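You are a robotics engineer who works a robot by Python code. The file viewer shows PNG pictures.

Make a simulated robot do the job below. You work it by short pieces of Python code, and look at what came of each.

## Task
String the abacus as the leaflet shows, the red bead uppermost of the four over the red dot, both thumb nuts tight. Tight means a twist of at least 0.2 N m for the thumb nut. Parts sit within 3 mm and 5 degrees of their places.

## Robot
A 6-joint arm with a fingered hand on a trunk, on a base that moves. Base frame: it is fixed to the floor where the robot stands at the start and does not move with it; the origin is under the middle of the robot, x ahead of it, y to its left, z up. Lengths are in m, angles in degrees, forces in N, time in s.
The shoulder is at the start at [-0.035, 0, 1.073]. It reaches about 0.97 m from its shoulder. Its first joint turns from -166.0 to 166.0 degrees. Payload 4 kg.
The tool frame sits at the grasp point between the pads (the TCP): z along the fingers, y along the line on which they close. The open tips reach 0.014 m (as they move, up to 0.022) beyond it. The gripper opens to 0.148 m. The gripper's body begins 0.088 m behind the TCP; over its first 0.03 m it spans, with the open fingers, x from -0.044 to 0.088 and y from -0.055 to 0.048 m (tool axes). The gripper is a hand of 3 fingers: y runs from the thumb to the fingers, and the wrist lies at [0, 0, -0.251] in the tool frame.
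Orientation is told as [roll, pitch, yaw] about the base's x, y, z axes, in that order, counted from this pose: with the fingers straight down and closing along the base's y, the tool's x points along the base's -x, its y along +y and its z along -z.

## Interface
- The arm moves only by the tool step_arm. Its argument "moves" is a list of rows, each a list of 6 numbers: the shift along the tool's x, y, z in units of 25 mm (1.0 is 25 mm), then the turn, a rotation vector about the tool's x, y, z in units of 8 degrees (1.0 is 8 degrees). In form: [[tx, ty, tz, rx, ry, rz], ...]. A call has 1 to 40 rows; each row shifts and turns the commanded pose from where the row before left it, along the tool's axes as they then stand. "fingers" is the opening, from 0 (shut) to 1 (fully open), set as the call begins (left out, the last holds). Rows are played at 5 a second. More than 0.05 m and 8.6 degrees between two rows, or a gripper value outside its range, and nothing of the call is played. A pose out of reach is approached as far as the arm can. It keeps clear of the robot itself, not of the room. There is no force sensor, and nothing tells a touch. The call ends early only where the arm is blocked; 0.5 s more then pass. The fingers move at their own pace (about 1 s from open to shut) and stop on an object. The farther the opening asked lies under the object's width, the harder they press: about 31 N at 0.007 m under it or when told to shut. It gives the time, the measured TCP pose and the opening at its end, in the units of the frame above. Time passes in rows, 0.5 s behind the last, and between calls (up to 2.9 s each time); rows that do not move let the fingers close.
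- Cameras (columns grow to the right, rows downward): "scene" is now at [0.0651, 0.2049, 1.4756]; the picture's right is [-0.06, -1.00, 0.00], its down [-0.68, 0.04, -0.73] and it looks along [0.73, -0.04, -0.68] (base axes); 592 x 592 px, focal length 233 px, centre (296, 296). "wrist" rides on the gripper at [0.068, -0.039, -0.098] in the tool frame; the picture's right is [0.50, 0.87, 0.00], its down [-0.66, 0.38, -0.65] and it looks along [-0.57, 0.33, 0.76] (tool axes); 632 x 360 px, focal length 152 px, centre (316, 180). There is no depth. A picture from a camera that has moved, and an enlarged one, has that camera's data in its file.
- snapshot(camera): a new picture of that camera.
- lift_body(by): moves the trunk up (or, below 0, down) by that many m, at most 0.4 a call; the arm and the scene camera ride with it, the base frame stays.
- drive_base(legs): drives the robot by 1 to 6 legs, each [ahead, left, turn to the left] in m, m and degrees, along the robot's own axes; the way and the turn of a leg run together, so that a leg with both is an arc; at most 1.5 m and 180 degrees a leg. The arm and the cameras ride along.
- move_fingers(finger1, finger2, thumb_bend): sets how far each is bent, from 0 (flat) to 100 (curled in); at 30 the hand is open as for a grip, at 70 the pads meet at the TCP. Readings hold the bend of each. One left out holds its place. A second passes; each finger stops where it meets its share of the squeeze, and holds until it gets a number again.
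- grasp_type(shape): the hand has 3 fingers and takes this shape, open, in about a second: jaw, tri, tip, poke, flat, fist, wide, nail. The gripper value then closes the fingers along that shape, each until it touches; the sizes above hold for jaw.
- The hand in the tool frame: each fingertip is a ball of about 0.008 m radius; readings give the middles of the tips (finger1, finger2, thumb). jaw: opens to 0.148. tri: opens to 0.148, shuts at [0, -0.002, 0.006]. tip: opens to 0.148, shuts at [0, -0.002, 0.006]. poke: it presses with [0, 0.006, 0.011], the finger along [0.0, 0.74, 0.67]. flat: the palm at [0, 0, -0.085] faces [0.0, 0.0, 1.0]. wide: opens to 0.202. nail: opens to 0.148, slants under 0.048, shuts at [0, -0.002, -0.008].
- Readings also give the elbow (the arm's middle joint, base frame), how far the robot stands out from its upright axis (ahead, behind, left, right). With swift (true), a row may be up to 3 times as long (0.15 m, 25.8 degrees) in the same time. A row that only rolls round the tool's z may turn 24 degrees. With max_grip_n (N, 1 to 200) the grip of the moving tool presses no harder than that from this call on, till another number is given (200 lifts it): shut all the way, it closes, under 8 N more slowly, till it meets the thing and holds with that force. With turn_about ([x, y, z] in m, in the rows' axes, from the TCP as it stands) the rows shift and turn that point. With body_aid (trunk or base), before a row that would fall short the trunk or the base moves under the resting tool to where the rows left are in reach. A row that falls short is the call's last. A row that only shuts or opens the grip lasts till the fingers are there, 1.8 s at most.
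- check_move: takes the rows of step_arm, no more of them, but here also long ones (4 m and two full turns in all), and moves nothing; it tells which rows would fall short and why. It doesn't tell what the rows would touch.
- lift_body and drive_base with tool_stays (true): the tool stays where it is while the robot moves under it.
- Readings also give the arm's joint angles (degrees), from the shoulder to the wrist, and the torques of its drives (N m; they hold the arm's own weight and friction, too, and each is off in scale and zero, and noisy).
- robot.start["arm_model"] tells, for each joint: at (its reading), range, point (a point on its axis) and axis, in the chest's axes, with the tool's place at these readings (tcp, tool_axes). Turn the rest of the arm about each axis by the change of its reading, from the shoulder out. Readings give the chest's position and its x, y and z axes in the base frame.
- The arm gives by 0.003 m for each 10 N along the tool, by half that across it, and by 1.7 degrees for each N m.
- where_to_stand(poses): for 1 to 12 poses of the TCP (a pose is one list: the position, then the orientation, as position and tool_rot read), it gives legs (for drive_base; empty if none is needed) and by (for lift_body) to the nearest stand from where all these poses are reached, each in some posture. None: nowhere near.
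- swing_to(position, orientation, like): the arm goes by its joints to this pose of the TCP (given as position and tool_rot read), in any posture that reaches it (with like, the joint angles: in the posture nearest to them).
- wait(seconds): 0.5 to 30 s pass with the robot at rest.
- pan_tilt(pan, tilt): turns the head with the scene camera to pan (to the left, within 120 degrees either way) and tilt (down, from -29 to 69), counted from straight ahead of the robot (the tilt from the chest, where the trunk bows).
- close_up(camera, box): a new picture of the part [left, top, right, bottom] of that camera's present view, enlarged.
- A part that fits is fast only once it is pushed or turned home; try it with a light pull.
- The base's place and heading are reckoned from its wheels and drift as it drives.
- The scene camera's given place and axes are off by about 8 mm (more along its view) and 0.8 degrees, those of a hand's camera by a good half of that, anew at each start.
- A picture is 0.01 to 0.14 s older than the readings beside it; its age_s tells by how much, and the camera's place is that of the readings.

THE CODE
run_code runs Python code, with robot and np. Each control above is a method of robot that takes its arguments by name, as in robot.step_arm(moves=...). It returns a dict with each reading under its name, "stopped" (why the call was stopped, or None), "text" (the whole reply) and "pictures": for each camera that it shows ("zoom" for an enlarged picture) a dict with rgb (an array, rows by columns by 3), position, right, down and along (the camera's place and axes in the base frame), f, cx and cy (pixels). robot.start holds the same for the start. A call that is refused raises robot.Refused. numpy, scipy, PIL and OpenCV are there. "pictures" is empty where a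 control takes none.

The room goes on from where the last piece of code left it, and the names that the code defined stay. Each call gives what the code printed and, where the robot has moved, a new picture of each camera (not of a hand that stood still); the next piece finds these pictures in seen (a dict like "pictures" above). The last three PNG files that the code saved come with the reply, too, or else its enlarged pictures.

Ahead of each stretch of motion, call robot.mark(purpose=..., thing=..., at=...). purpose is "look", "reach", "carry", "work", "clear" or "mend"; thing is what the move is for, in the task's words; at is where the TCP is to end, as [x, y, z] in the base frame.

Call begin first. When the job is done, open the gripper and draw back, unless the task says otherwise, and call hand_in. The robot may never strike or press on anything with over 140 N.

Request:
begin()

```text
The code runs in /workdir/runs/start0.
clock: 0.0
position: [0.3179, -0.1334, 1.0845]
tool_rot: [0.0, 0.0, 0.0]
opening: 0.1478
shape: jaw
bend: [30.0, 30.0, 30.0]
fingertips: [[0.0711, 0.0413, 0.0058], [-0.0709, 0.0399, 0.006], [0.0, -0.0825, 0.0061]]
joint angles: [23.7, -7.5, 0.0, 113.1, 4.3, 65.5, -115.1]
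joint torques: [0.42, -13.47, -0.27, -6.39, -0.06, -0.07, 0.07]
elbow: [0.0188, 0.0025, 1.4443]
trunk travel left (down, up): [-0.225, 0.092]
robot x, y, heading: [0.0038, 0.0008, -0.0]
stands out: [0.402, 0.302, 0.339, 0.26]
chest position: [-0.0636, 0.0002, 1.0773]
chest axes: [[0.9857, 0.0, -0.1686], [0.0, 1.0, 0.0], [0.1686, 0.0, 0.9857]]
head pan, tilt: [-3.2, 43.2]
at 0 s; pictures: scene, wrist
```

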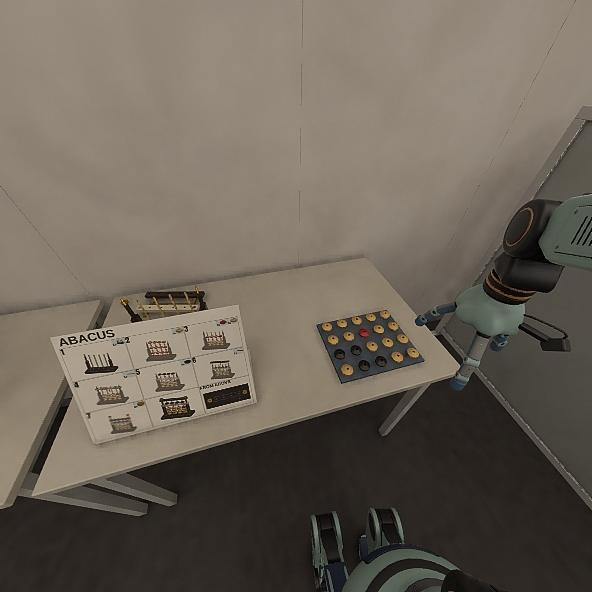

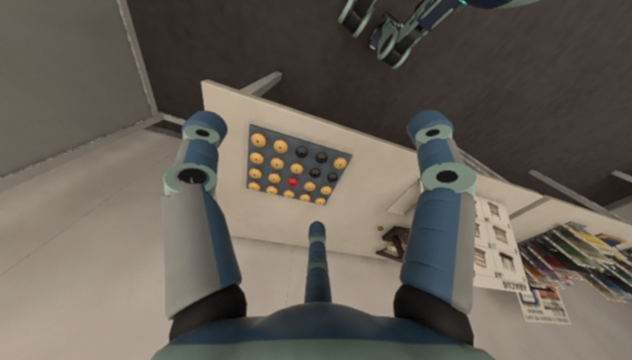

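```python
import numpy as np
from PIL import Image
print(robot.start.keys())
print(robot.start['arm_model'])
def save(p,name):
    Image.fromarray(np.asarray(p['rgb']).astype(np.uint8)).save(name)
r=robot.close_up(camera='scene',box=[45,280,265,450]); z=r['pictures']['zoom']; save(z,'a.png'); print({k:v for k,v in z.items() if k!='rgb'}, z['rgb'].shape)
r=robot.close_up(camera='scene',box=[110,265,220,335]); save(r['pictures']['zoom'],'b.png')
r=robot.close_up(camera='scene',box=[310,295,430,395]); save(r['pictures']['zoom'],'c.png')
print(r['text'])
```

```text
dict_keys(['stopped', 'text', 'clock', 'position', 'tool_rot', 'opening', 'shape', 'bend', 'fingertips', 'joint angles', 'joint torques', 'elbow', 'trunk travel left (down, up)', 'robot x, y, heading', 'stands out', 'chest position', 'chest axes', 'head pan, tilt', 'pictures', 'arm_model'])
{'at': [23.66, -7.46, 0.0, 113.14, 4.27, 65.47, -115.13], 'range': [[-164.0, 164.0], [-84.0, 118.0], [0.0, 0.0], [2.0, 147.0], [-164.0, 164.0], [-115.0, 115.0], [-172.0, 172.0]], 'point': [[0.03, 0.0, -0.1675], [0.03, 0.0, 0.0], [0.0166, 0.0059, 0.1114], [0.02, 0.0044, 0.3762], [0.1269, -0.0425, 0.3829], [0.3342, -0.1333, 0.3194], [0.346, -0.1333, 0.2504]], 'axis': [[0.0, 0.0, -1.0], [0.4013, 0.916, 0.0], [0.0, 0.0, 0.0], [0.4013, 0.916, 0.0], [0.8819, -0.3863, -0.2702], [0.4186, 0.9053, 0.0717], [0.1687, 0.0001, -0.9857]], 'slides': [False, False, False, False, False, False, False], 'tcp': [0.3765, -0.1332, 0.0723], 'tool_axes': [[-0.9857, 0.0, -0.1687], [0.0, 1.0, 0.0001], [0.1687, 0.0001, -0.9857]]}
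{'position': array([0.0651, 0.2049, 1.4756]), 'right': array([-0.0565, -0.9984,  0.    ]), 'down': array([-0.683 ,  0.0386, -0.7294]), 'along': array([ 0.7283, -0.0412, -0.6841]), 'f': 628.1, 'cx': 675.4, 'cy': 110.3, 'age_s': 0.04} (592, 592, 3)
4.93 times; it has an f, cx and cy of its own
at 0 s; pictures: a.png, b.png, c.png
```

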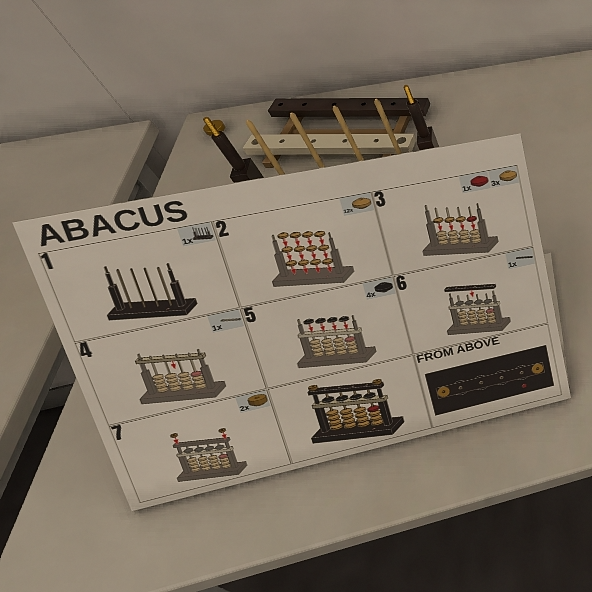

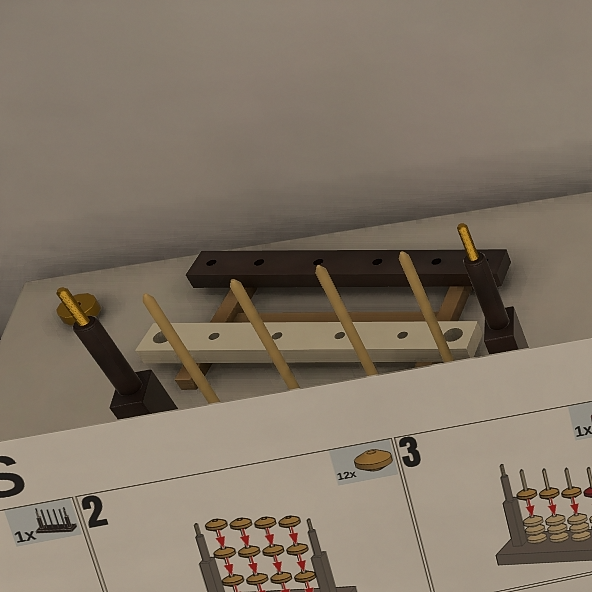

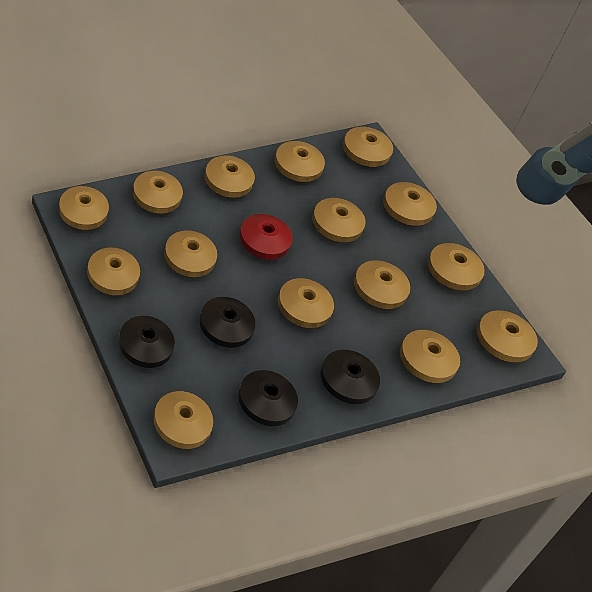

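```python
for n,b in zip('abc',[[55,325,145,415],[125,315,215,405],[180,345,260,425]]):
    r=robot.close_up(camera='scene',box=b); save(r['pictures']['zoom'],n+'.png')
```

```text
at 0 s; pictures: a.png, b.png, c.png
```

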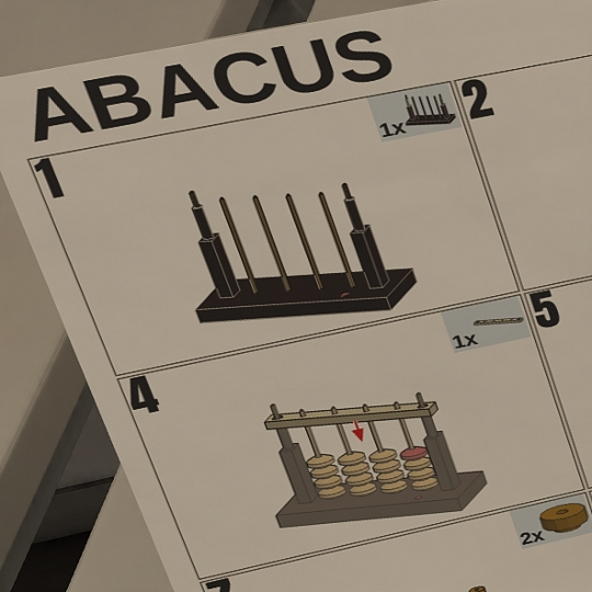

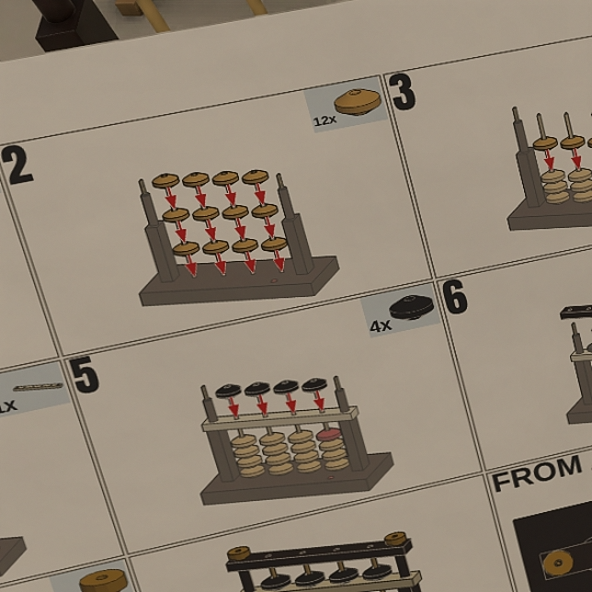

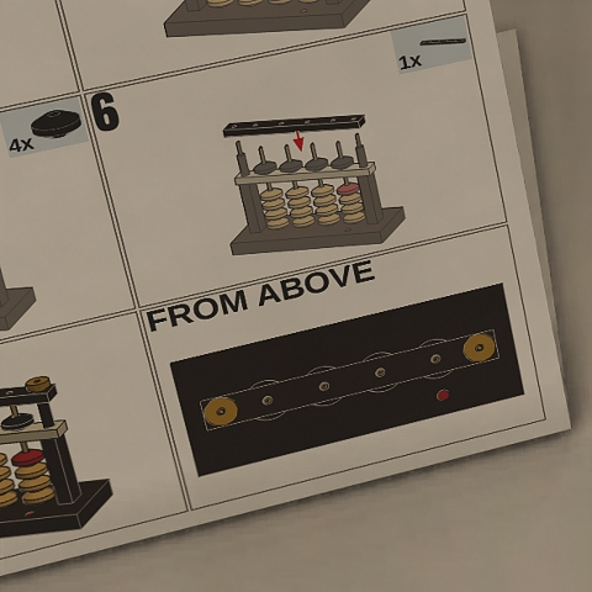

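```python
for n,b in zip('abc',[[185,312,245,372],[85,385,155,445],[145,380,205,435]]):
    r=robot.close_up(camera='scene',box=b); save(r['pictures']['zoom'],n+'.png')
```

```text
at 0 s; pictures: a.png, b.png, c.png
```

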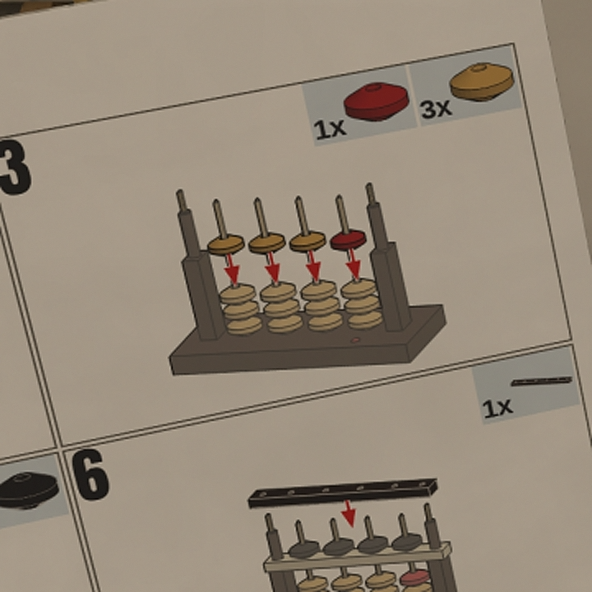

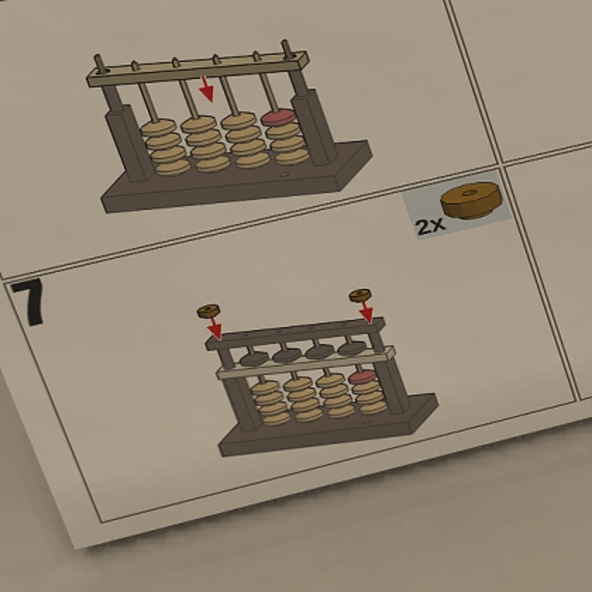

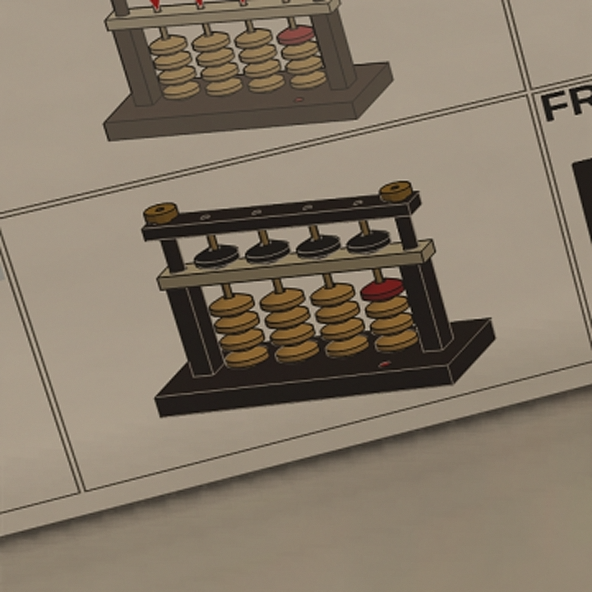

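```python
S0=robot.start['pictures']['scene']; W0=robot.start['pictures']['wrist']
print({k:v for k,v in W0.items() if k!='rgb'})
Z={}
for n,c,b in [('a','wrist',[240,110,360,220]),('b','wrist',[360,170,460,270]),('c','wrist',[440,180,632,340])]:
    r=robot.close_up(camera=c,box=b); Z[n]=r['pictures']['zoom']; save(Z[n],n+'.png'); print({k:v for k,v in Z[n].items() if k!='rgb'},Z[n]['rgb'].shape)
```

```text
{'position': array([ 0.2498, -0.1717,  1.1844]), 'right': array([-0.4998,  0.8661, -0.001 ]), 'down': array([0.6544, 0.3783, 0.6547]), 'along': array([ 0.5674,  0.3266, -0.7559]), 'f': 151.6, 'cx': 316.0, 'cy': 180.0, 'age_s': 0.017}
{'position': array([ 0.2498, -0.1717,  1.1844]), 'right': array([-0.4998,  0.8661, -0.001 ]), 'down': array([0.6544, 0.3783, 0.6547]), 'along': array([ 0.5674,  0.3266, -0.7559]), 'f': 496.1, 'cx': 368.4, 'cy': 229.1, 'age_s': 0.017} (360, 632, 3)
{'position': array([ 0.2498, -0.1717,  1.1844]), 'right': array([-0.4998,  0.8661, -0.001 ]), 'down': array([0.6544, 0.3783, 0.6547]), 'along': array([ 0.5674,  0.3266, -0.7559]), 'f': 545.7, 'cx': -22.4, 'cy': 36.0, 'age_s': 0.017} (360, 632, 3)
{'position': array([ 0.2498, -0.1717,  1.1844]), 'right': array([-0.4998,  0.8661, -0.001 ]), 'down': array([0.6544, 0.3783, 0.6547]), 'along': array([ 0.5674,  0.3266, -0.7559]), 'f': 341.0, 'cx': -79.0, 'cy': 0.0, 'age_s': 0.017} (360, 632, 3)
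at 0 s; pictures: a.png, b.png, c.png
```

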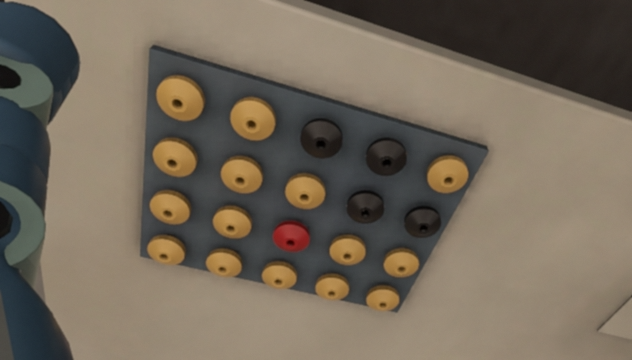

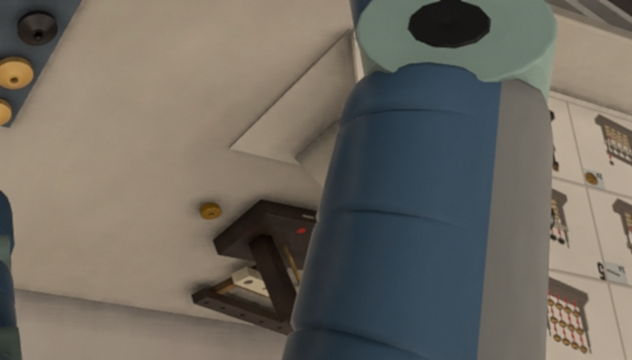

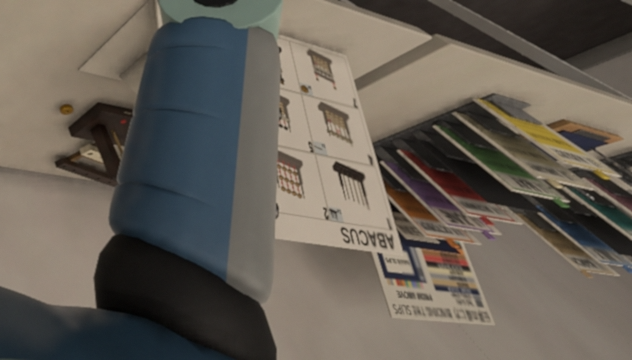

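```python
def ray(p,u,v):
    d=np.array(p['along'])+np.array(p['right'])*(u-p['cx'])/p['f']+np.array(p['down'])*(v-p['cy'])/p['f']
    return np.array(p['position'],float), d/np.linalg.norm(d)
def onz(p,u,v,z):
    o,d=ray(p,u,v); return o+d*(z-o[2])/d[2]
def tri(*rays):
    A=np.zeros((3,3));b=np.zeros(3)
    for o,d in rays:
        M=np.eye(3)-np.outer(d,d);A+=M;b+=M@o
    x=np.linalg.solve(A,b)
    return x,[float(np.linalg.norm(np.cross(x-o,d))) for o,d in rays]
def proj(p,X):
    d=np.array(X)-p['position']; z=d@p['along']
    return np.array([p['cx']+p['f']*(d@p['right'])/z,p['cy']+p['f']*(d@p['down'])/z])
np.set_printoptions(precision=4,suppress=True,linewidth=150)
ST=robot.close_up(camera='scene',box=[310,295,430,395])['pictures']['zoom']
SA=robot.close_up(camera='scene',box=[110,265,220,335])['pictures']['zoom']
SL=robot.close_up(camera='scene',box=[45,280,265,450])['pictures']['zoom']
WT=Z['a']
for s,w in [((268,229),(290,241)),((185,412),(449,179)),((513,328),(177,103)),((371,138),(164,254)),((85,199),(382,302)),((565,372),(153,47)),((155,483),(487,149))]:
    print(tri(ray(ST,*s),ray(WT,*w)))
for uv in [(363,257),(459,373),(30,495),(118,297)]:
    print(uv,[onz(S0,*uv,z) for z in (0.72,)])
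```

```text
(array([ 0.5796, -0.0712,  0.8098]), [0.0040297345379101575, 0.004029734537910463])
(array([0.4369, 0.0224, 0.8105]), [0.003486010361963836, 0.0034860103619637275])
(array([ 0.4871, -0.2136,  0.8092]), [0.0036857546744858295, 0.003685754674485686])
(array([ 0.6628, -0.1766,  0.8098]), [0.0033319334555641884, 0.003331933455564125])
(array([0.6143, 0.0581, 0.8097]), [0.003302006658254699, 0.0033020066582551385])
(array([ 0.4635, -0.2466,  0.7878]), [0.002704064294082715, 0.0027040642940827])
(array([0.4037, 0.0454, 0.7861]), [0.004036376724336836, 0.004036376724336773])
(363, 257) [array([ 1.1755, -0.2443,  0.72  ])]
(459, 373) [array([ 0.4438, -0.3881,  0.72  ])]
(30, 495) [array([0.1868, 0.8584, 0.72  ])]
(118, 297) [array([0.91 , 0.997, 0.72 ])]
at 0 s; pictures: 014_zoom.png, 015_zoom.png, 016_zoom.png
```

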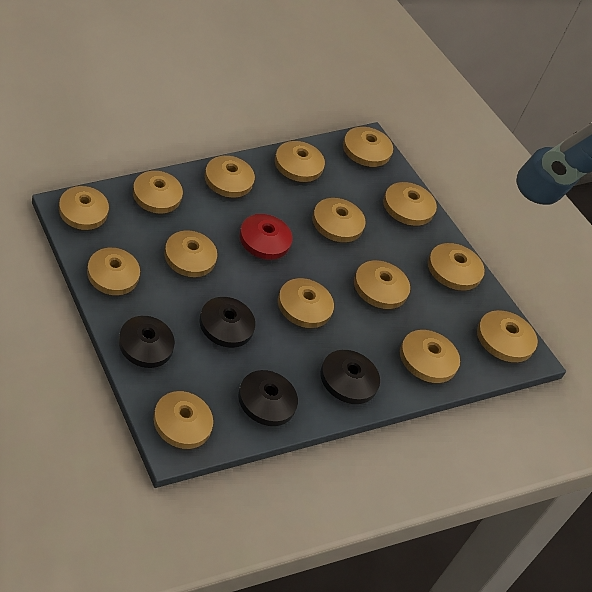

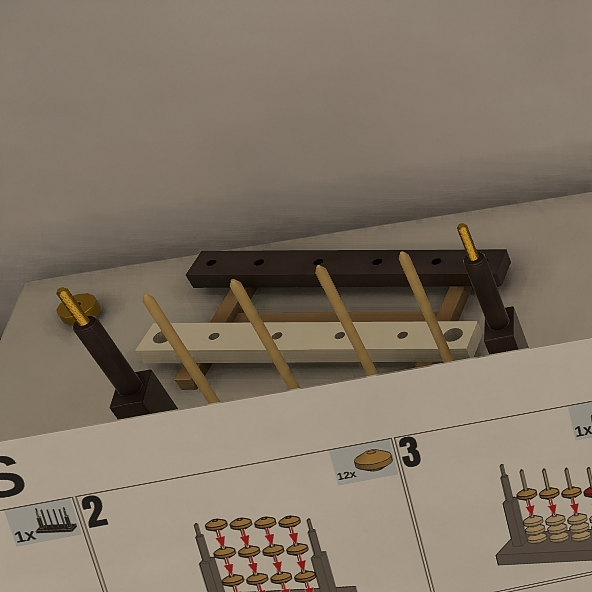

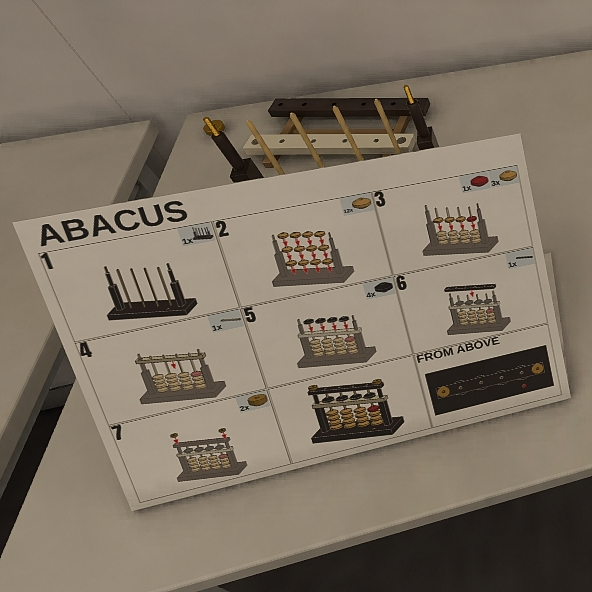

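```python
zt=0.783
for n,uv in [('far right',(363,257)),('near right',(459,373)),('near left',(30,495)),('far left',(118,297))]:
    print(n,onz(S0,*uv,zt))
WB=Z['b']
for n,uv in [('nut',(210,212)),('base c1',(261,200)),('base c2',(214,241)),('dot',(301,231)),('leaf foot',(230,148)),('leaf foot2',(352,30))]:
    print(n,onz(WB,*uv,zt+0.005))
print('leaflet bottom',onz(SL,133,511,zt),onz(SL,571,399,zt))
for z in (0.9,0.95,1.0,1.02): print('leaflet top',z,onz(SL,13,221,z),onz(SL,520,134,z))
for z in (0.93,0.95,0.98): print('rods',z,[onz(SA,*uv,z) for uv in [(61,290),(148,296),(235,281),(320,267),(403,253),(462,226)]])
print('nut2',onz(SA,78,305,zt+0.01))
for z in (0.82,0.84): print('bars',z,[onz(SA,*uv,z) for uv in [(162,337),(454,334),(211,262),(484,261)]])
print(tri(ray(SL,520,134),ray(W0,0,0)))
```

```text
far right [ 1.0829 -0.2069  0.783 ]
near right [ 0.4123 -0.3386  0.783 ]
near left [0.1767 0.8039 0.783 ]
far left [0.8396 0.9309 0.783 ]
nut [0.6611 0.4227 0.788 ]
base c1 [0.6071 0.4587 0.788 ]
base c2 [0.7133 0.4837 0.788 ]
dot [0.6329 0.568  0.788 ]
leaf foot [0.5497 0.3412 0.788 ]
leaf foot2 [0.3626 0.304  0.788 ]
leaflet bottom [0.2708 0.7144 0.783 ] [0.353  0.3017 0.783 ]
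leaflet top 0.9 [0.5379 0.9263 0.9   ] [0.6447 0.3726 0.9   ]
leaflet top 0.95 [0.4968 0.8637 0.95  ] [0.5943 0.358  0.95  ]
leaflet top 1.0 [0.4558 0.801  1.    ] [0.544  0.3434 1.    ]
leaflet top 1.02 [0.4393 0.7759 1.02  ] [0.5238 0.3376 1.02  ]
rods 0.93 [array([0.6651, 0.7609, 0.93  ]), array([0.6564, 0.7041, 0.93  ]), array([0.6673, 0.6553, 0.93  ]), array([0.6775, 0.6061, 0.93  ]), array([0.6881, 0.557 , 0.93  ]), array([0.713 , 0.5257, 0.93  ])]
rods 0.95 [array([0.6431, 0.7406, 0.95  ]), array([0.6348, 0.6858, 0.95  ]), array([0.6452, 0.6388, 0.95  ]), array([0.6551, 0.5914, 0.95  ]), array([0.6653, 0.5441, 0.95  ]), array([0.6892, 0.514 , 0.95  ])]
rods 0.98 [array([0.6101, 0.71  , 0.98  ]), array([0.6022, 0.6584, 0.98  ]), array([0.6121, 0.614 , 0.98  ]), array([0.6214, 0.5693, 0.98  ]), array([0.631 , 0.5247, 0.98  ]), array([0.6536, 0.4963, 0.98  ])]
nut2 [0.7977 0.8792 0.793 ]
bars 0.82 [array([0.7313, 0.776 , 0.82  ]), array([0.7224, 0.5656, 0.82  ]), array([0.8115, 0.7728, 0.82  ]), array([0.8008, 0.5629, 0.82  ])]
bars 0.84 [array([0.711 , 0.7586, 0.84  ]), array([0.7024, 0.5546, 0.84  ]), array([0.7888, 0.7555, 0.84  ]), array([0.7784, 0.552 , 0.84  ])]
(array([0.0806, 0.2049, 1.4747]), [0.010567410697174744, 0.010567410697174876])
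at 0 s; pictures: none, as the robot has not moved
```

```python
r=robot.close_up(camera='scene',box=[400,220,592,412]); save(r['pictures']['zoom'],'a.png')
r=robot.close_up(camera='scene',box=[290,450,500,592]); save(r['pictures']['zoom'],'b.png')
poses=[[0.6628,-0.1766,0.80,0,0,0],[0.4871,-0.2136,0.80,0,0,0],[0.4369,0.0224,0.8,0,0,0],[0.635,0.69,0.96,0,0,60],[0.67,0.545,0.96,0,0,60]]
print(robot.where_to_stand(poses=poses)['text'])
poses2=poses+[[0.72,0.67,0.83,0,0,0],[0.80,0.66,0.83,0,0,0]]
print(robot.where_to_stand(poses=poses2)['text'])
poses3=poses[3:]+[[0.72,0.67,0.83,0,0,0],[0.80,0.66,0.83,0,0,0],[0.8,0.88,0.79,0,0,0],[0.66,0.42,0.79,0,0,0]]
print(robot.where_to_stand(poses=poses3)['text'])
```

```text
legs: [[0.225, 0.225, 0.0]]
by: -0.1
legs: None
by: None
legs: None
by: None
at 0 s; pictures: scene, wrist, a.png, b.png
```

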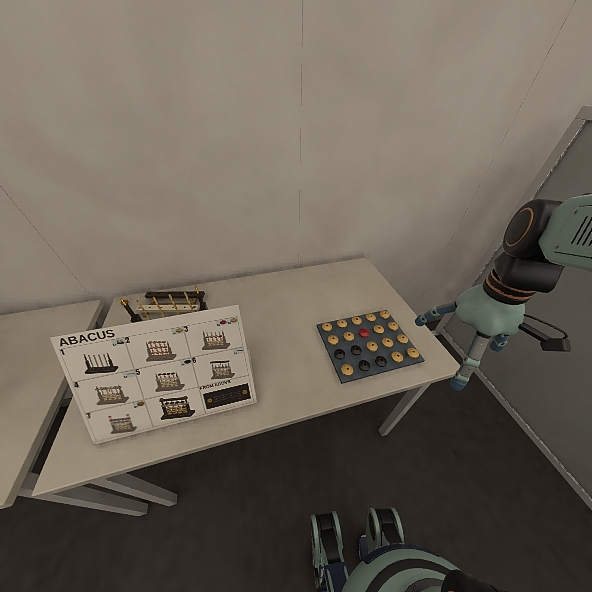

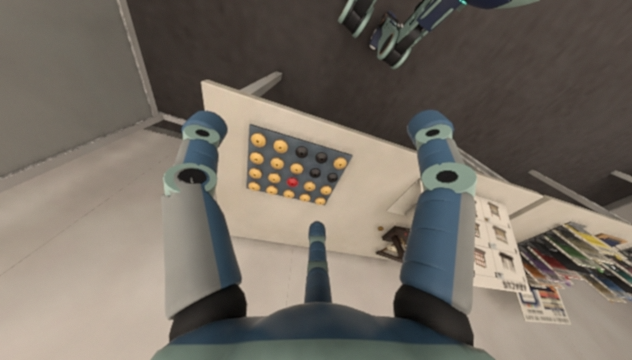

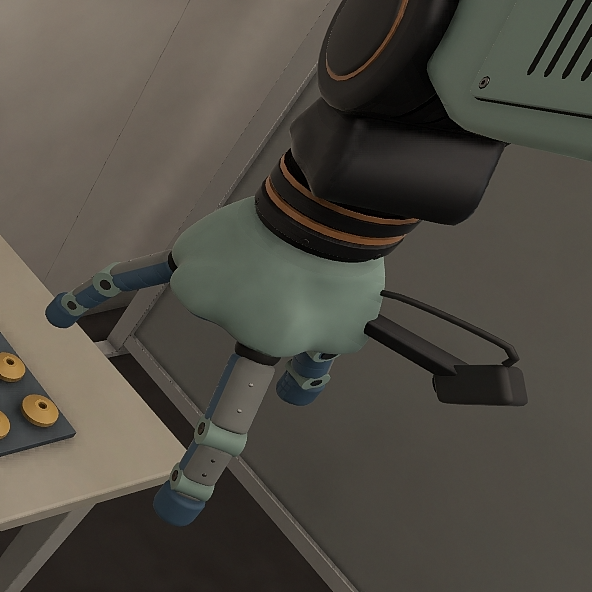

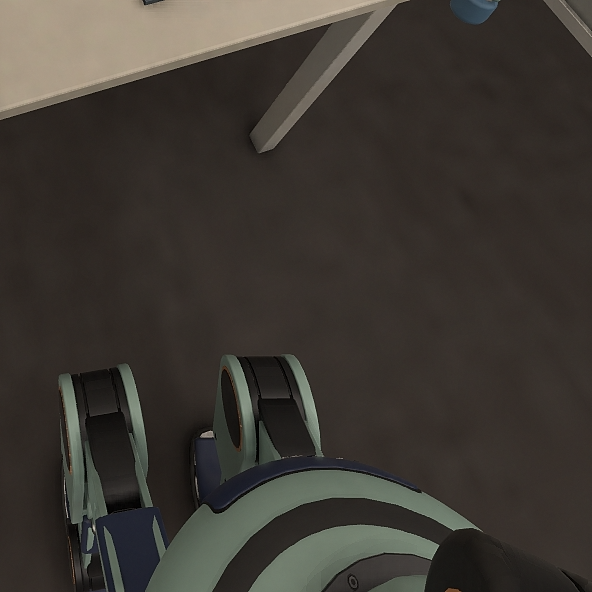

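```python
r=robot.close_up(camera='wrist',box=[320,0,560,110]); WK=r['pictures']['zoom']; save(WK,'a.png')
r=robot.close_up(camera='scene',box=[290,450,500,592]); SK=r['pictures']['zoom']
for P in [[0.72,0.67,0.83,0,0,0],[0.80,0.66,0.83,0,0,0],[0.8,0.88,0.79,0,0,0],[0.66,0.42,0.79,0,0,0],[0.9,0,0.85,0,0,0],[0.95,0,0.85,0,0,0],[1.0,0,0.85,0,0,0],[1.05,0,0.85,0,0,0],[1.1,0,0.85,0,0,0],[1.2,0,0.85,0,0,0]]:
    print(P,robot.where_to_stand(poses=[P])['text'].replace('\n',' '))
```

```text
[0.72, 0.67, 0.83, 0, 0, 0] legs: [[0.225, 0.375, 0.0]] by: -0.1
[0.8, 0.66, 0.83, 0, 0, 0] legs: [[0.225, 0.375, 0.0]] by: -0.1
[0.8, 0.88, 0.79, 0, 0, 0] legs: None by: None
[0.66, 0.42, 0.79, 0, 0, 0] legs: [[0.225, 0.15, 0.0]] by: 0.0
[0.9, 0, 0.85, 0, 0, 0] legs: [[0.75, -0.525, 0.0]] by: 0.0
[0.95, 0, 0.85, 0, 0, 0] legs: [[0.75, -0.525, 0.0]] by: 0.0
[1.0, 0, 0.85, 0, 0, 0] legs: [[0.825, -0.525, 0.0]] by: 0.0
[1.05, 0, 0.85, 0, 0, 0] legs: [[0.825, -0.525, 0.0]] by: 0.0
[1.1, 0, 0.85, 0, 0, 0] legs: [[0.825, -0.45, 0.0], [0.0, 0.0, 30.0]] by: 0.0
[1.2, 0, 0.85, 0, 0, 0] legs: [[0.825, -0.45, 0.0], [0.0, 0.0, 30.0]] by: 0.0
at 0 s; pictures: scene, wrist, a.png
```

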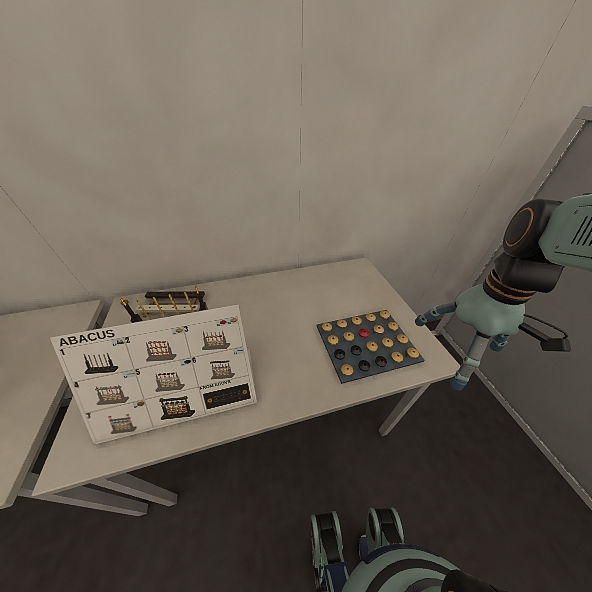

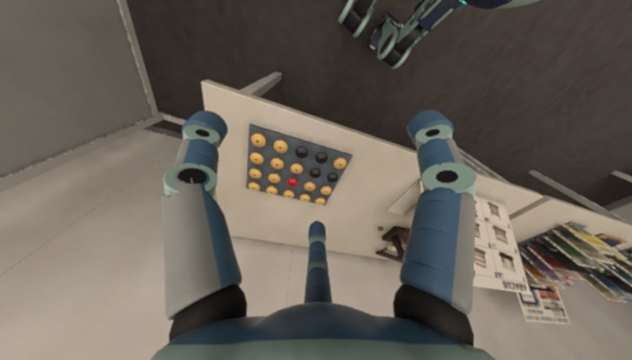

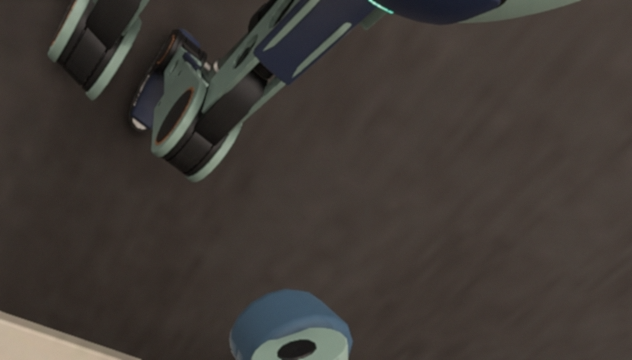

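```python
from scipy.spatial.transform import Rotation as Rot, Slerp
R0=np.diag([-1.,1,-1])
def Rof(rpy): return Rot.from_euler('xyz',rpy,degrees=True).as_matrix()@R0
def rpyof(R): return Rot.from_matrix(R@R0.T).as_euler('xyz',degrees=True)
def row(p0,Ra,p1,Rb):
    return [float(x) for x in np.r_[Ra.T@(np.array(p1)-p0)/0.025, np.degrees(Rot.from_matrix(Ra.T@Rb).as_rotvec())/8]]
p0=np.array(robot.start['position']);Rs=Rof(robot.start['tool_rot'])
for P in [[0.62,0,0.8],[0.65,0,0.8],[0.67,0,0.8],[0.69,0,0.8],[0.73,0,0.8],[0.78,0,0.8],[0.515,0.35,0.99],[0.53,0.38,0.99],[0.37,-0.52,0.8],[0.38,-0.56,0.8],[0.6,0.3,0.83]]:
    r=robot.check_move(moves=[row(p0,Rs,P,Rs)]); print(P,r['text'].replace('\n',' | '))
print(tri(ray(SK,100,368),ray(WK,185,172)),tri(ray(SK,260,357),ray(WK,75,85)))
```

```text
[0.62, 0, 0.8] every row is in reach | fingertips at the last pose, as now bent (base frame): [[0.55, 0.041, 0.795], [0.692, 0.041, 0.795], [0.621, -0.082, 0.795]]
[0.65, 0, 0.8] every row is in reach | fingertips at the last pose, as now bent (base frame): [[0.58, 0.041, 0.795], [0.722, 0.041, 0.795], [0.651, -0.082, 0.795]]
[0.67, 0, 0.8] every row is in reach | fingertips at the last pose, as now bent (base frame): [[0.6, 0.041, 0.795], [0.742, 0.041, 0.795], [0.671, -0.082, 0.795]]
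[0.69, 0, 0.8] every row is in reach | fingertips at the last pose, as now bent (base frame): [[0.62, 0.041, 0.795], [0.762, 0.041, 0.795], [0.691, -0.082, 0.795]]
[0.73, 0, 0.8] would fall short: row 1 (row 1: the arm is stretched; short by 0.052 m and 0.0 degrees; no clear posture reaches the last pose from here; it does with the base 0.1 m ahead and 0.0 to the left; it does with the tool turned by [0.0, -30.0, 0.0] degrees about the base axes; with body_aid the robot looks for a place from which the rows are in reach) | fingertips at the last pose, as now bent (base frame): [[0.66, 0.041, 0.795], [0.802, 0.041, 0.795], [0.731, -0.082, 0.795]]
[0.78, 0, 0.8] would fall short: row 1 (row 1: the arm is stretched; short by 0.112 m and 0.0 degrees; no clear posture reaches the last pose from here; it does with the base 0.2 m ahead and 0.0 to the left; with body_aid the robot looks for a place from which the rows are in reach) | fingertips at the last pose, as now bent (base frame): [[0.71, 0.041, 0.795], [0.852, 0.041, 0.795], [0.781, -0.082, 0.795]]
[0.515, 0.35, 0.99] every row is in reach | fingertips at the last pose, as now bent (base frame): [[0.445, 0.391, 0.985], [0.587, 0.391, 0.985], [0.516, 0.268, 0.985]]
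[0.53, 0.38, 0.99] every row is in reach | fingertips at the last pose, as now bent (base frame): [[0.46, 0.421, 0.985], [0.602, 0.421, 0.985], [0.531, 0.298, 0.985]]
[0.37, -0.52, 0.8] every row is in reach | fingertips at the last pose, as now bent (base frame): [[0.3, -0.479, 0.795], [0.442, -0.479, 0.795], [0.371, -0.602, 0.795]]
[0.38, -0.56, 0.8] every row is in reach | fingertips at the last pose, as now bent (base frame): [[0.31, -0.519, 0.795], [0.452, -0.519, 0.795], [0.381, -0.642, 0.795]]
[0.6, 0.3, 0.83] every row is in reach | fingertips at the last pose, as now bent (base frame): [[0.53, 0.341, 0.825], [0.672, 0.341, 0.825], [0.601, 0.218, 0.825]]
(array([0.1391, 0.1064, 0.4274]), [0.0070658891477940146, 0.00706588914779403]) (array([ 0.1411, -0.0934,  0.3887]), [0.008254615532408196, 0.008254615532408227])
at 0 s; pictures: scene, wrist
```

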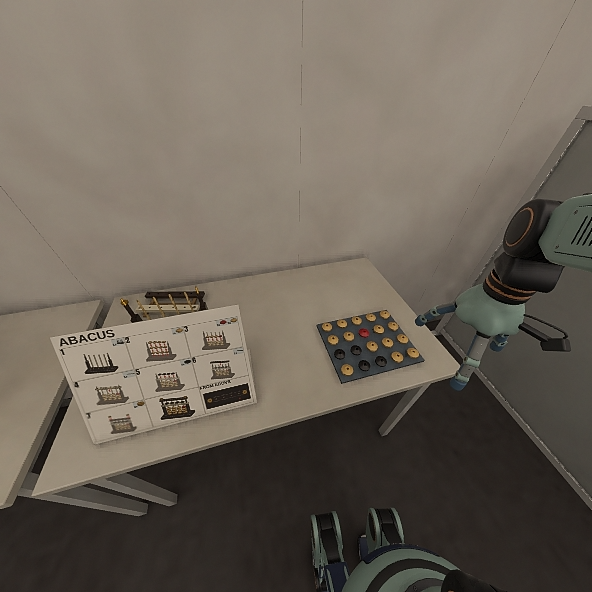

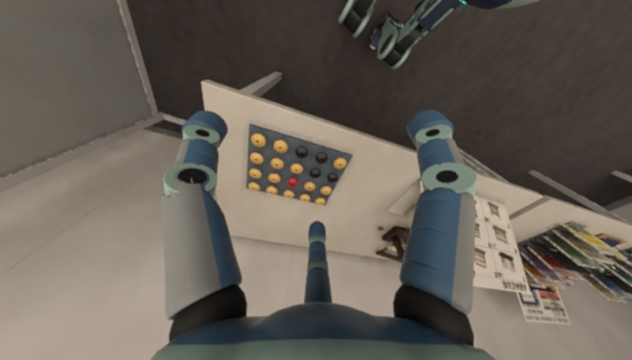

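```python
robot.mark(purpose='reach',thing='beads and abacus (stand between them)',at=[0.525,0.196,1.085])
r=robot.drive_base(legs=[[0.212,0.243,11.7]]); print(r['text']); last=r
```

```text
clock: 2.6
position: [0.5231, 0.2003, 1.0851]
tool_rot: [-0.2, 0.1, 11.9]
opening: 0.1478
shape: jaw
bend: [30.0, 30.0, 30.0]
fingertips: [[0.0711, 0.0413, 0.0058], [-0.0709, 0.0399, 0.006], [0.0, -0.0825, 0.0061]]
joint angles: [23.6, -7.5, 0.0, 113.1, 4.2, 65.5, -115.1]
joint torques: [0.82, -13.43, -0.12, -6.45, -0.11, 0.02, 0.08]
elbow: [0.1986, 0.2719, 1.4439]
trunk travel left (down, up): [-0.225, 0.092]
robot x, y, heading: [0.1839, 0.2621, 11.7]
stands out: [0.403, 0.302, 0.341, 0.26]
chest position: [0.1201, 0.251, 1.0778]
chest axes: [[0.9645, 0.2022, -0.1698], [-0.2054, 0.9787, -0.001], [0.166, 0.0359, 0.9855]]
head pan, tilt: [-3.2, 43.2]
at 3 s; pictures: scene, wrist
```

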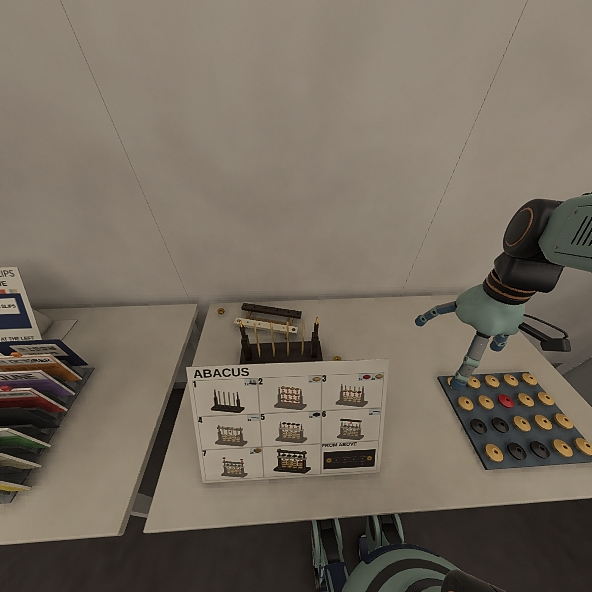

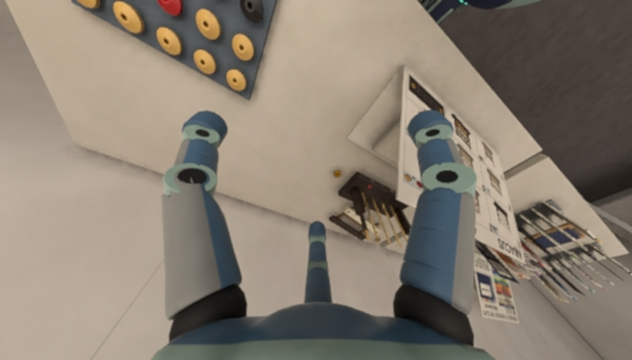

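```python
S1=seen['scene'];W1=seen['wrist']; st1=last
def zoom(c,b,name=None):
    z=robot.close_up(camera=c,box=[int(round(x)) for x in b])['pictures']['zoom']
    if name: save(z,name)
    return z
S1A=zoom('scene',[230,280,330,380],'a.png')
S1T=zoom('scene',[432,340,592,500],'b.png')
W1A=zoom('wrist',[310,160,430,260],'c.png')
W1T=zoom('wrist',[70,0,290,124])
print({k:v for k,v in S1.items() if k!='rgb'})
```

```text
{'position': array([0.2061, 0.4799, 1.4753]), 'right': array([ 0.1499, -0.9887,  0.0011]), 'down': array([-0.6772, -0.1035, -0.7285]), 'along': array([ 0.7203,  0.1085, -0.6851]), 'f': 233.4, 'cx': 296.0, 'cy': 296.0, 'age_s': 0.041}
at 3 s; pictures: a.png, b.png, c.png
```

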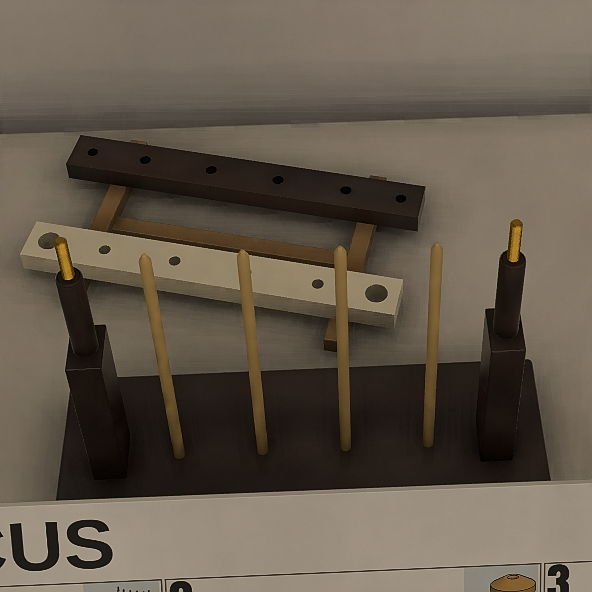

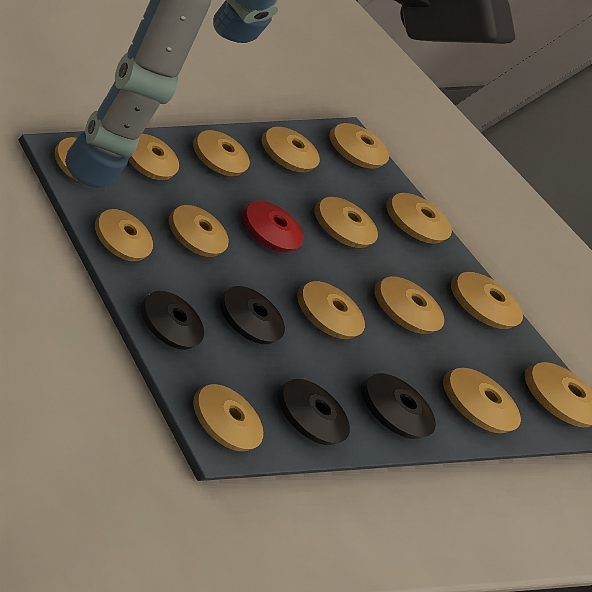

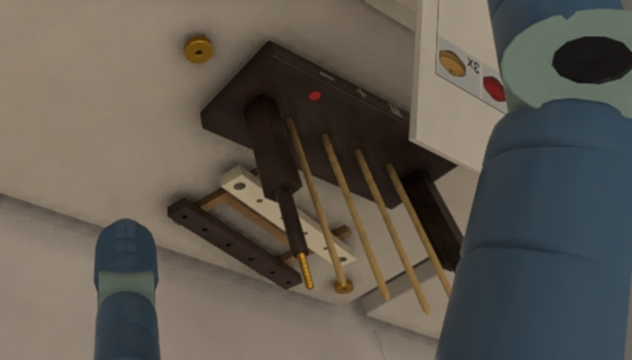

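```python
import cv2
from scipy import ndimage as ndi
def blobs(p,minA=150):
    im=np.asarray(p['rgb']).astype(float)
    R,G,B=im[...,0],im[...,1],im[...,2]
    m=((R-B)/(R+B+8)>0.24)&(R>45)
    m=ndi.binary_fill_holes(ndi.binary_closing(m,iterations=1))
    lab,n=ndi.label(m); out=[]
    for i in range(1,n+1):
        mm=(lab==i)
        if mm.sum()<minA: continue
        ys,xs=np.nonzero(mm)
        edge=xs.min()==0 or ys.min()==0 or xs.max()==m.shape[1]-1 or ys.max()==m.shape[0]-1
        c=max(cv2.findContours(mm.astype(np.uint8),cv2.RETR_EXTERNAL,cv2.CHAIN_APPROX_NONE)[0],key=len)
        e=cv2.fitEllipse(c); fill=mm.sum()/(np.pi*(e[1][0]+1)*(e[1][1]+1)/4)
        out.append(dict(uv=np.array([xs.mean()+.5,ys.mean()+.5]),A=int(mm.sum()),e=e,edge=edge,fill=fill,cont=c[:,0,:]+.5))
    return out,m
for n,p in [('ST',ST),('WT',WT),('S1T',S1T),('W1T',W1T)]:
    b,m=blobs(p); print(n,len(b))
    for x in b: print('  ',x['uv'].round(1),x['A'],np.round(x['e'][1],1),x['edge'],round(x['fill'],3),onz(p,*x['uv'],0.80))
def crop(p,box,s,name=None,grid=10):
    im=np.asarray(p['rgb']).astype(np.uint8)[box[1]:box[3],box[0]:box[2]]
    im=cv2.resize(im,None,fx=s,fy=s,interpolation=cv2.INTER_CUBIC)
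    if name: Image.fromarray(im).save(name)
    return im
save(W1T,'a.png'); crop(W1A,[150,140,470,330],4,'b.png'); crop(S1A,[20,125,560,320],2,'c.png')
```

```text
ST 16
   [368.2 146.6] 1573 [37.8 51.2] False 0.991 [ 0.6584 -0.1747  0.8   ]
   [299.8 161.2] 1630 [39.1 51.2] False 0.993 [ 0.6463 -0.1163  0.8   ]
   [229.8 176.4] 1672 [40.2 51. ] False 0.993 [ 0.6341 -0.058   0.8   ]
   [157.9 191.8] 1715 [41.8 50.4] False 0.992 [0.6219 0.0005 0.8   ]
   [410.1 203.7] 1806 [40.7 54.6] False 0.993 [ 0.5996 -0.1869  0.8   ]
   [ 83.9 207.7] 1784 [43.2 50.7] False 0.995 [0.6098 0.059  0.8   ]
   [339.1 219.8] 1857 [42.2 54. ] False 0.994 [ 0.5876 -0.1287  0.8   ]
   [266.1 236.7] 1888 [43.2 53.7] False 0.994 [ 0.5752 -0.0703  0.8   ]
   [191.  253.5] 1961 [45.  53.5] False 0.994 [ 0.5632 -0.0119  0.8   ]
   [456.4 266.5] 2070 [43.6 58.4] False 0.994 [ 0.5411 -0.1992  0.8   ]
   [113.7 271.1] 2042 [47.1 53.4] False 0.995 [0.551  0.0467 0.8   ]
   [382.3 284.5] 2136 [45.2 58.2] False 0.994 [ 0.5288 -0.1409  0.8   ]
   [306.1 302.7] 2190 [46.8 57.7] False 0.995 [ 0.5168 -0.0827  0.8   ]
   [507.5 336.2] 2400 [47. 63.] False 0.994 [ 0.4824 -0.2115  0.8   ]
   [430.3 356. ] 2471 [48.7 62.7] False 0.994 [ 0.4702 -0.1533  0.8   ]
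   [183.6 419.8] 2734 [55.1 61.3] False 0.996 [0.4334 0.0219 0.8   ]
WT 16
   [180.7  98.2] 1735 [42.1 50.6] False 0.994 [ 0.4915 -0.2135  0.8   ]
   [253.2 119. ] 1581 [41.5 46.6] False 0.994 [ 0.4794 -0.154   0.8   ]
   [175.3 157.3] 1362 [36.7 45.2] False 0.994 [ 0.5515 -0.2012  0.8   ]
   [447.5 174.3] 1253 [36.7 41.5] False 0.994 [0.4425 0.0245 0.8   ]
   [242.2 174.7] 1261 [36.1 42.5] False 0.994 [ 0.5391 -0.1416  0.8   ]
   [305.4 191.3] 1159 [35.  40.3] False 0.994 [ 0.527  -0.0821  0.8   ]
   [170.7 207.1] 1110 [32.6 41.4] False 0.994 [ 0.6112 -0.189   0.8   ]
   [232.6 222.2] 1023 [31.7 39.1] False 0.993 [ 0.5992 -0.1294  0.8   ]
   [291.6 236.3] 950 [31. 37.] False 0.994 [ 0.5868 -0.0697  0.8   ]
   [347.7 249.9] 898 [29.8 36.4] False 0.993 [ 0.5747 -0.0101  0.8   ]
   [166.9 250. ] 915 [28.7 38.6] False 0.991 [ 0.6712 -0.1765  0.8   ]
   [224.5 262.9] 838 [28.  36.1] False 0.991 [ 0.659  -0.1171  0.8   ]
   [401.3 262.8] 832 [28.5 35.2] False 0.993 [0.5625 0.0497 0.8   ]
   [279.6 275.3] 790 [27.2 34.9] False 0.993 [ 0.6469 -0.0573  0.8   ]
   [332.3 287. ] 736 [26.3 33.7] False 0.99 [0.6347 0.0025 0.8   ]
   [382.8 298.2] 698 [25.3 33.1] False 0.99 [0.6222 0.0622 0.8   ]
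S1T 16
   [359.4 146. ] 1820 [35.2 63.6] False 0.991 [ 0.6551 -0.175   0.8   ]
   [291.  149.5] 1833 [36.2 62.2] False 0.993 [ 0.6431 -0.1174  0.8   ]
   [221.8 153.2] 1832 [37.  60.7] False 0.993 [ 0.6311 -0.0594  0.8   ]
   [155.1 158.7] 1583 [39.2 51.3] False 0.958 [ 0.6178 -0.0033  0.8   ]
   [ 64.  153.2] 400 [24. 37.] False 0.537 [0.6115 0.069  0.8   ]
   [419.3 218.3] 2184 [37.9 71.1] False 0.992 [ 0.5968 -0.1872  0.8   ]
   [346.6 222.4] 2213 [39.4 69.2] False 0.993 [ 0.5848 -0.1295  0.8   ]
   [273.6 226.8] 2115 [39.3 66.3] False 0.993 [ 0.5726 -0.0719  0.8   ]
   [199.  230.8] 2197 [41.4 65.4] False 0.994 [ 0.5607 -0.0135  0.8   ]
   [124.4 235.1] 2194 [42.5 63.7] False 0.993 [0.5485 0.0445 0.8   ]
   [487.  300.5] 2656 [41.3 79.6] False 0.992 [ 0.5385 -0.1991  0.8   ]
   [409.8 305.3] 2682 [42.6 77.7] False 0.994 [ 0.5265 -0.1415  0.8   ]
   [331.7 310.2] 2645 [43.4 75.3] False 0.993 [ 0.5143 -0.0837  0.8   ]
   [560.9 393. ] 2912 [45.2 80.9] False 0.979 [ 0.481  -0.2092  0.8   ]
   [482.5 400.6] 3317 [46.7 88.1] False 0.994 [ 0.468  -0.1536  0.8   ]
   [228.7 418. ] 3304 [50.4 81.2] False 0.995 [0.4315 0.0203 0.8   ]
W1T 8
   [59.2 10.5] 1086 [21.9 70.3] False 0.849 [ 0.6718 -0.1708  0.8   ]
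   [293.1  19.7] 2434 [44.1 77.3] False 0.877 [ 0.5853 -0.0689  0.8   ]
   [168.8  49.8] 5201 [ 57.  113.4] False 0.998 [ 0.6494 -0.1224  0.8   ]
   [397.5  70.6] 4564 [58.9 96.3] False 0.997 [ 0.5665 -0.0166  0.8   ]
   [286.3 118.1] 4089 [54. 94.] False 0.997 [ 0.6376 -0.0635  0.8   ]
   [497.2 136.3] 3633 [55.9 80.5] False 0.997 [0.5546 0.0425 0.8   ]
   [388.4 177.5] 3253 [51.2 78.7] False 0.996 [ 0.6257 -0.0045  0.8   ]
   [478.2 229.8] 2666 [49.1 67. ] False 0.996 [0.6138 0.0546 0.8   ]
at 3 s; pictures: a.png, b.png, c.png
```

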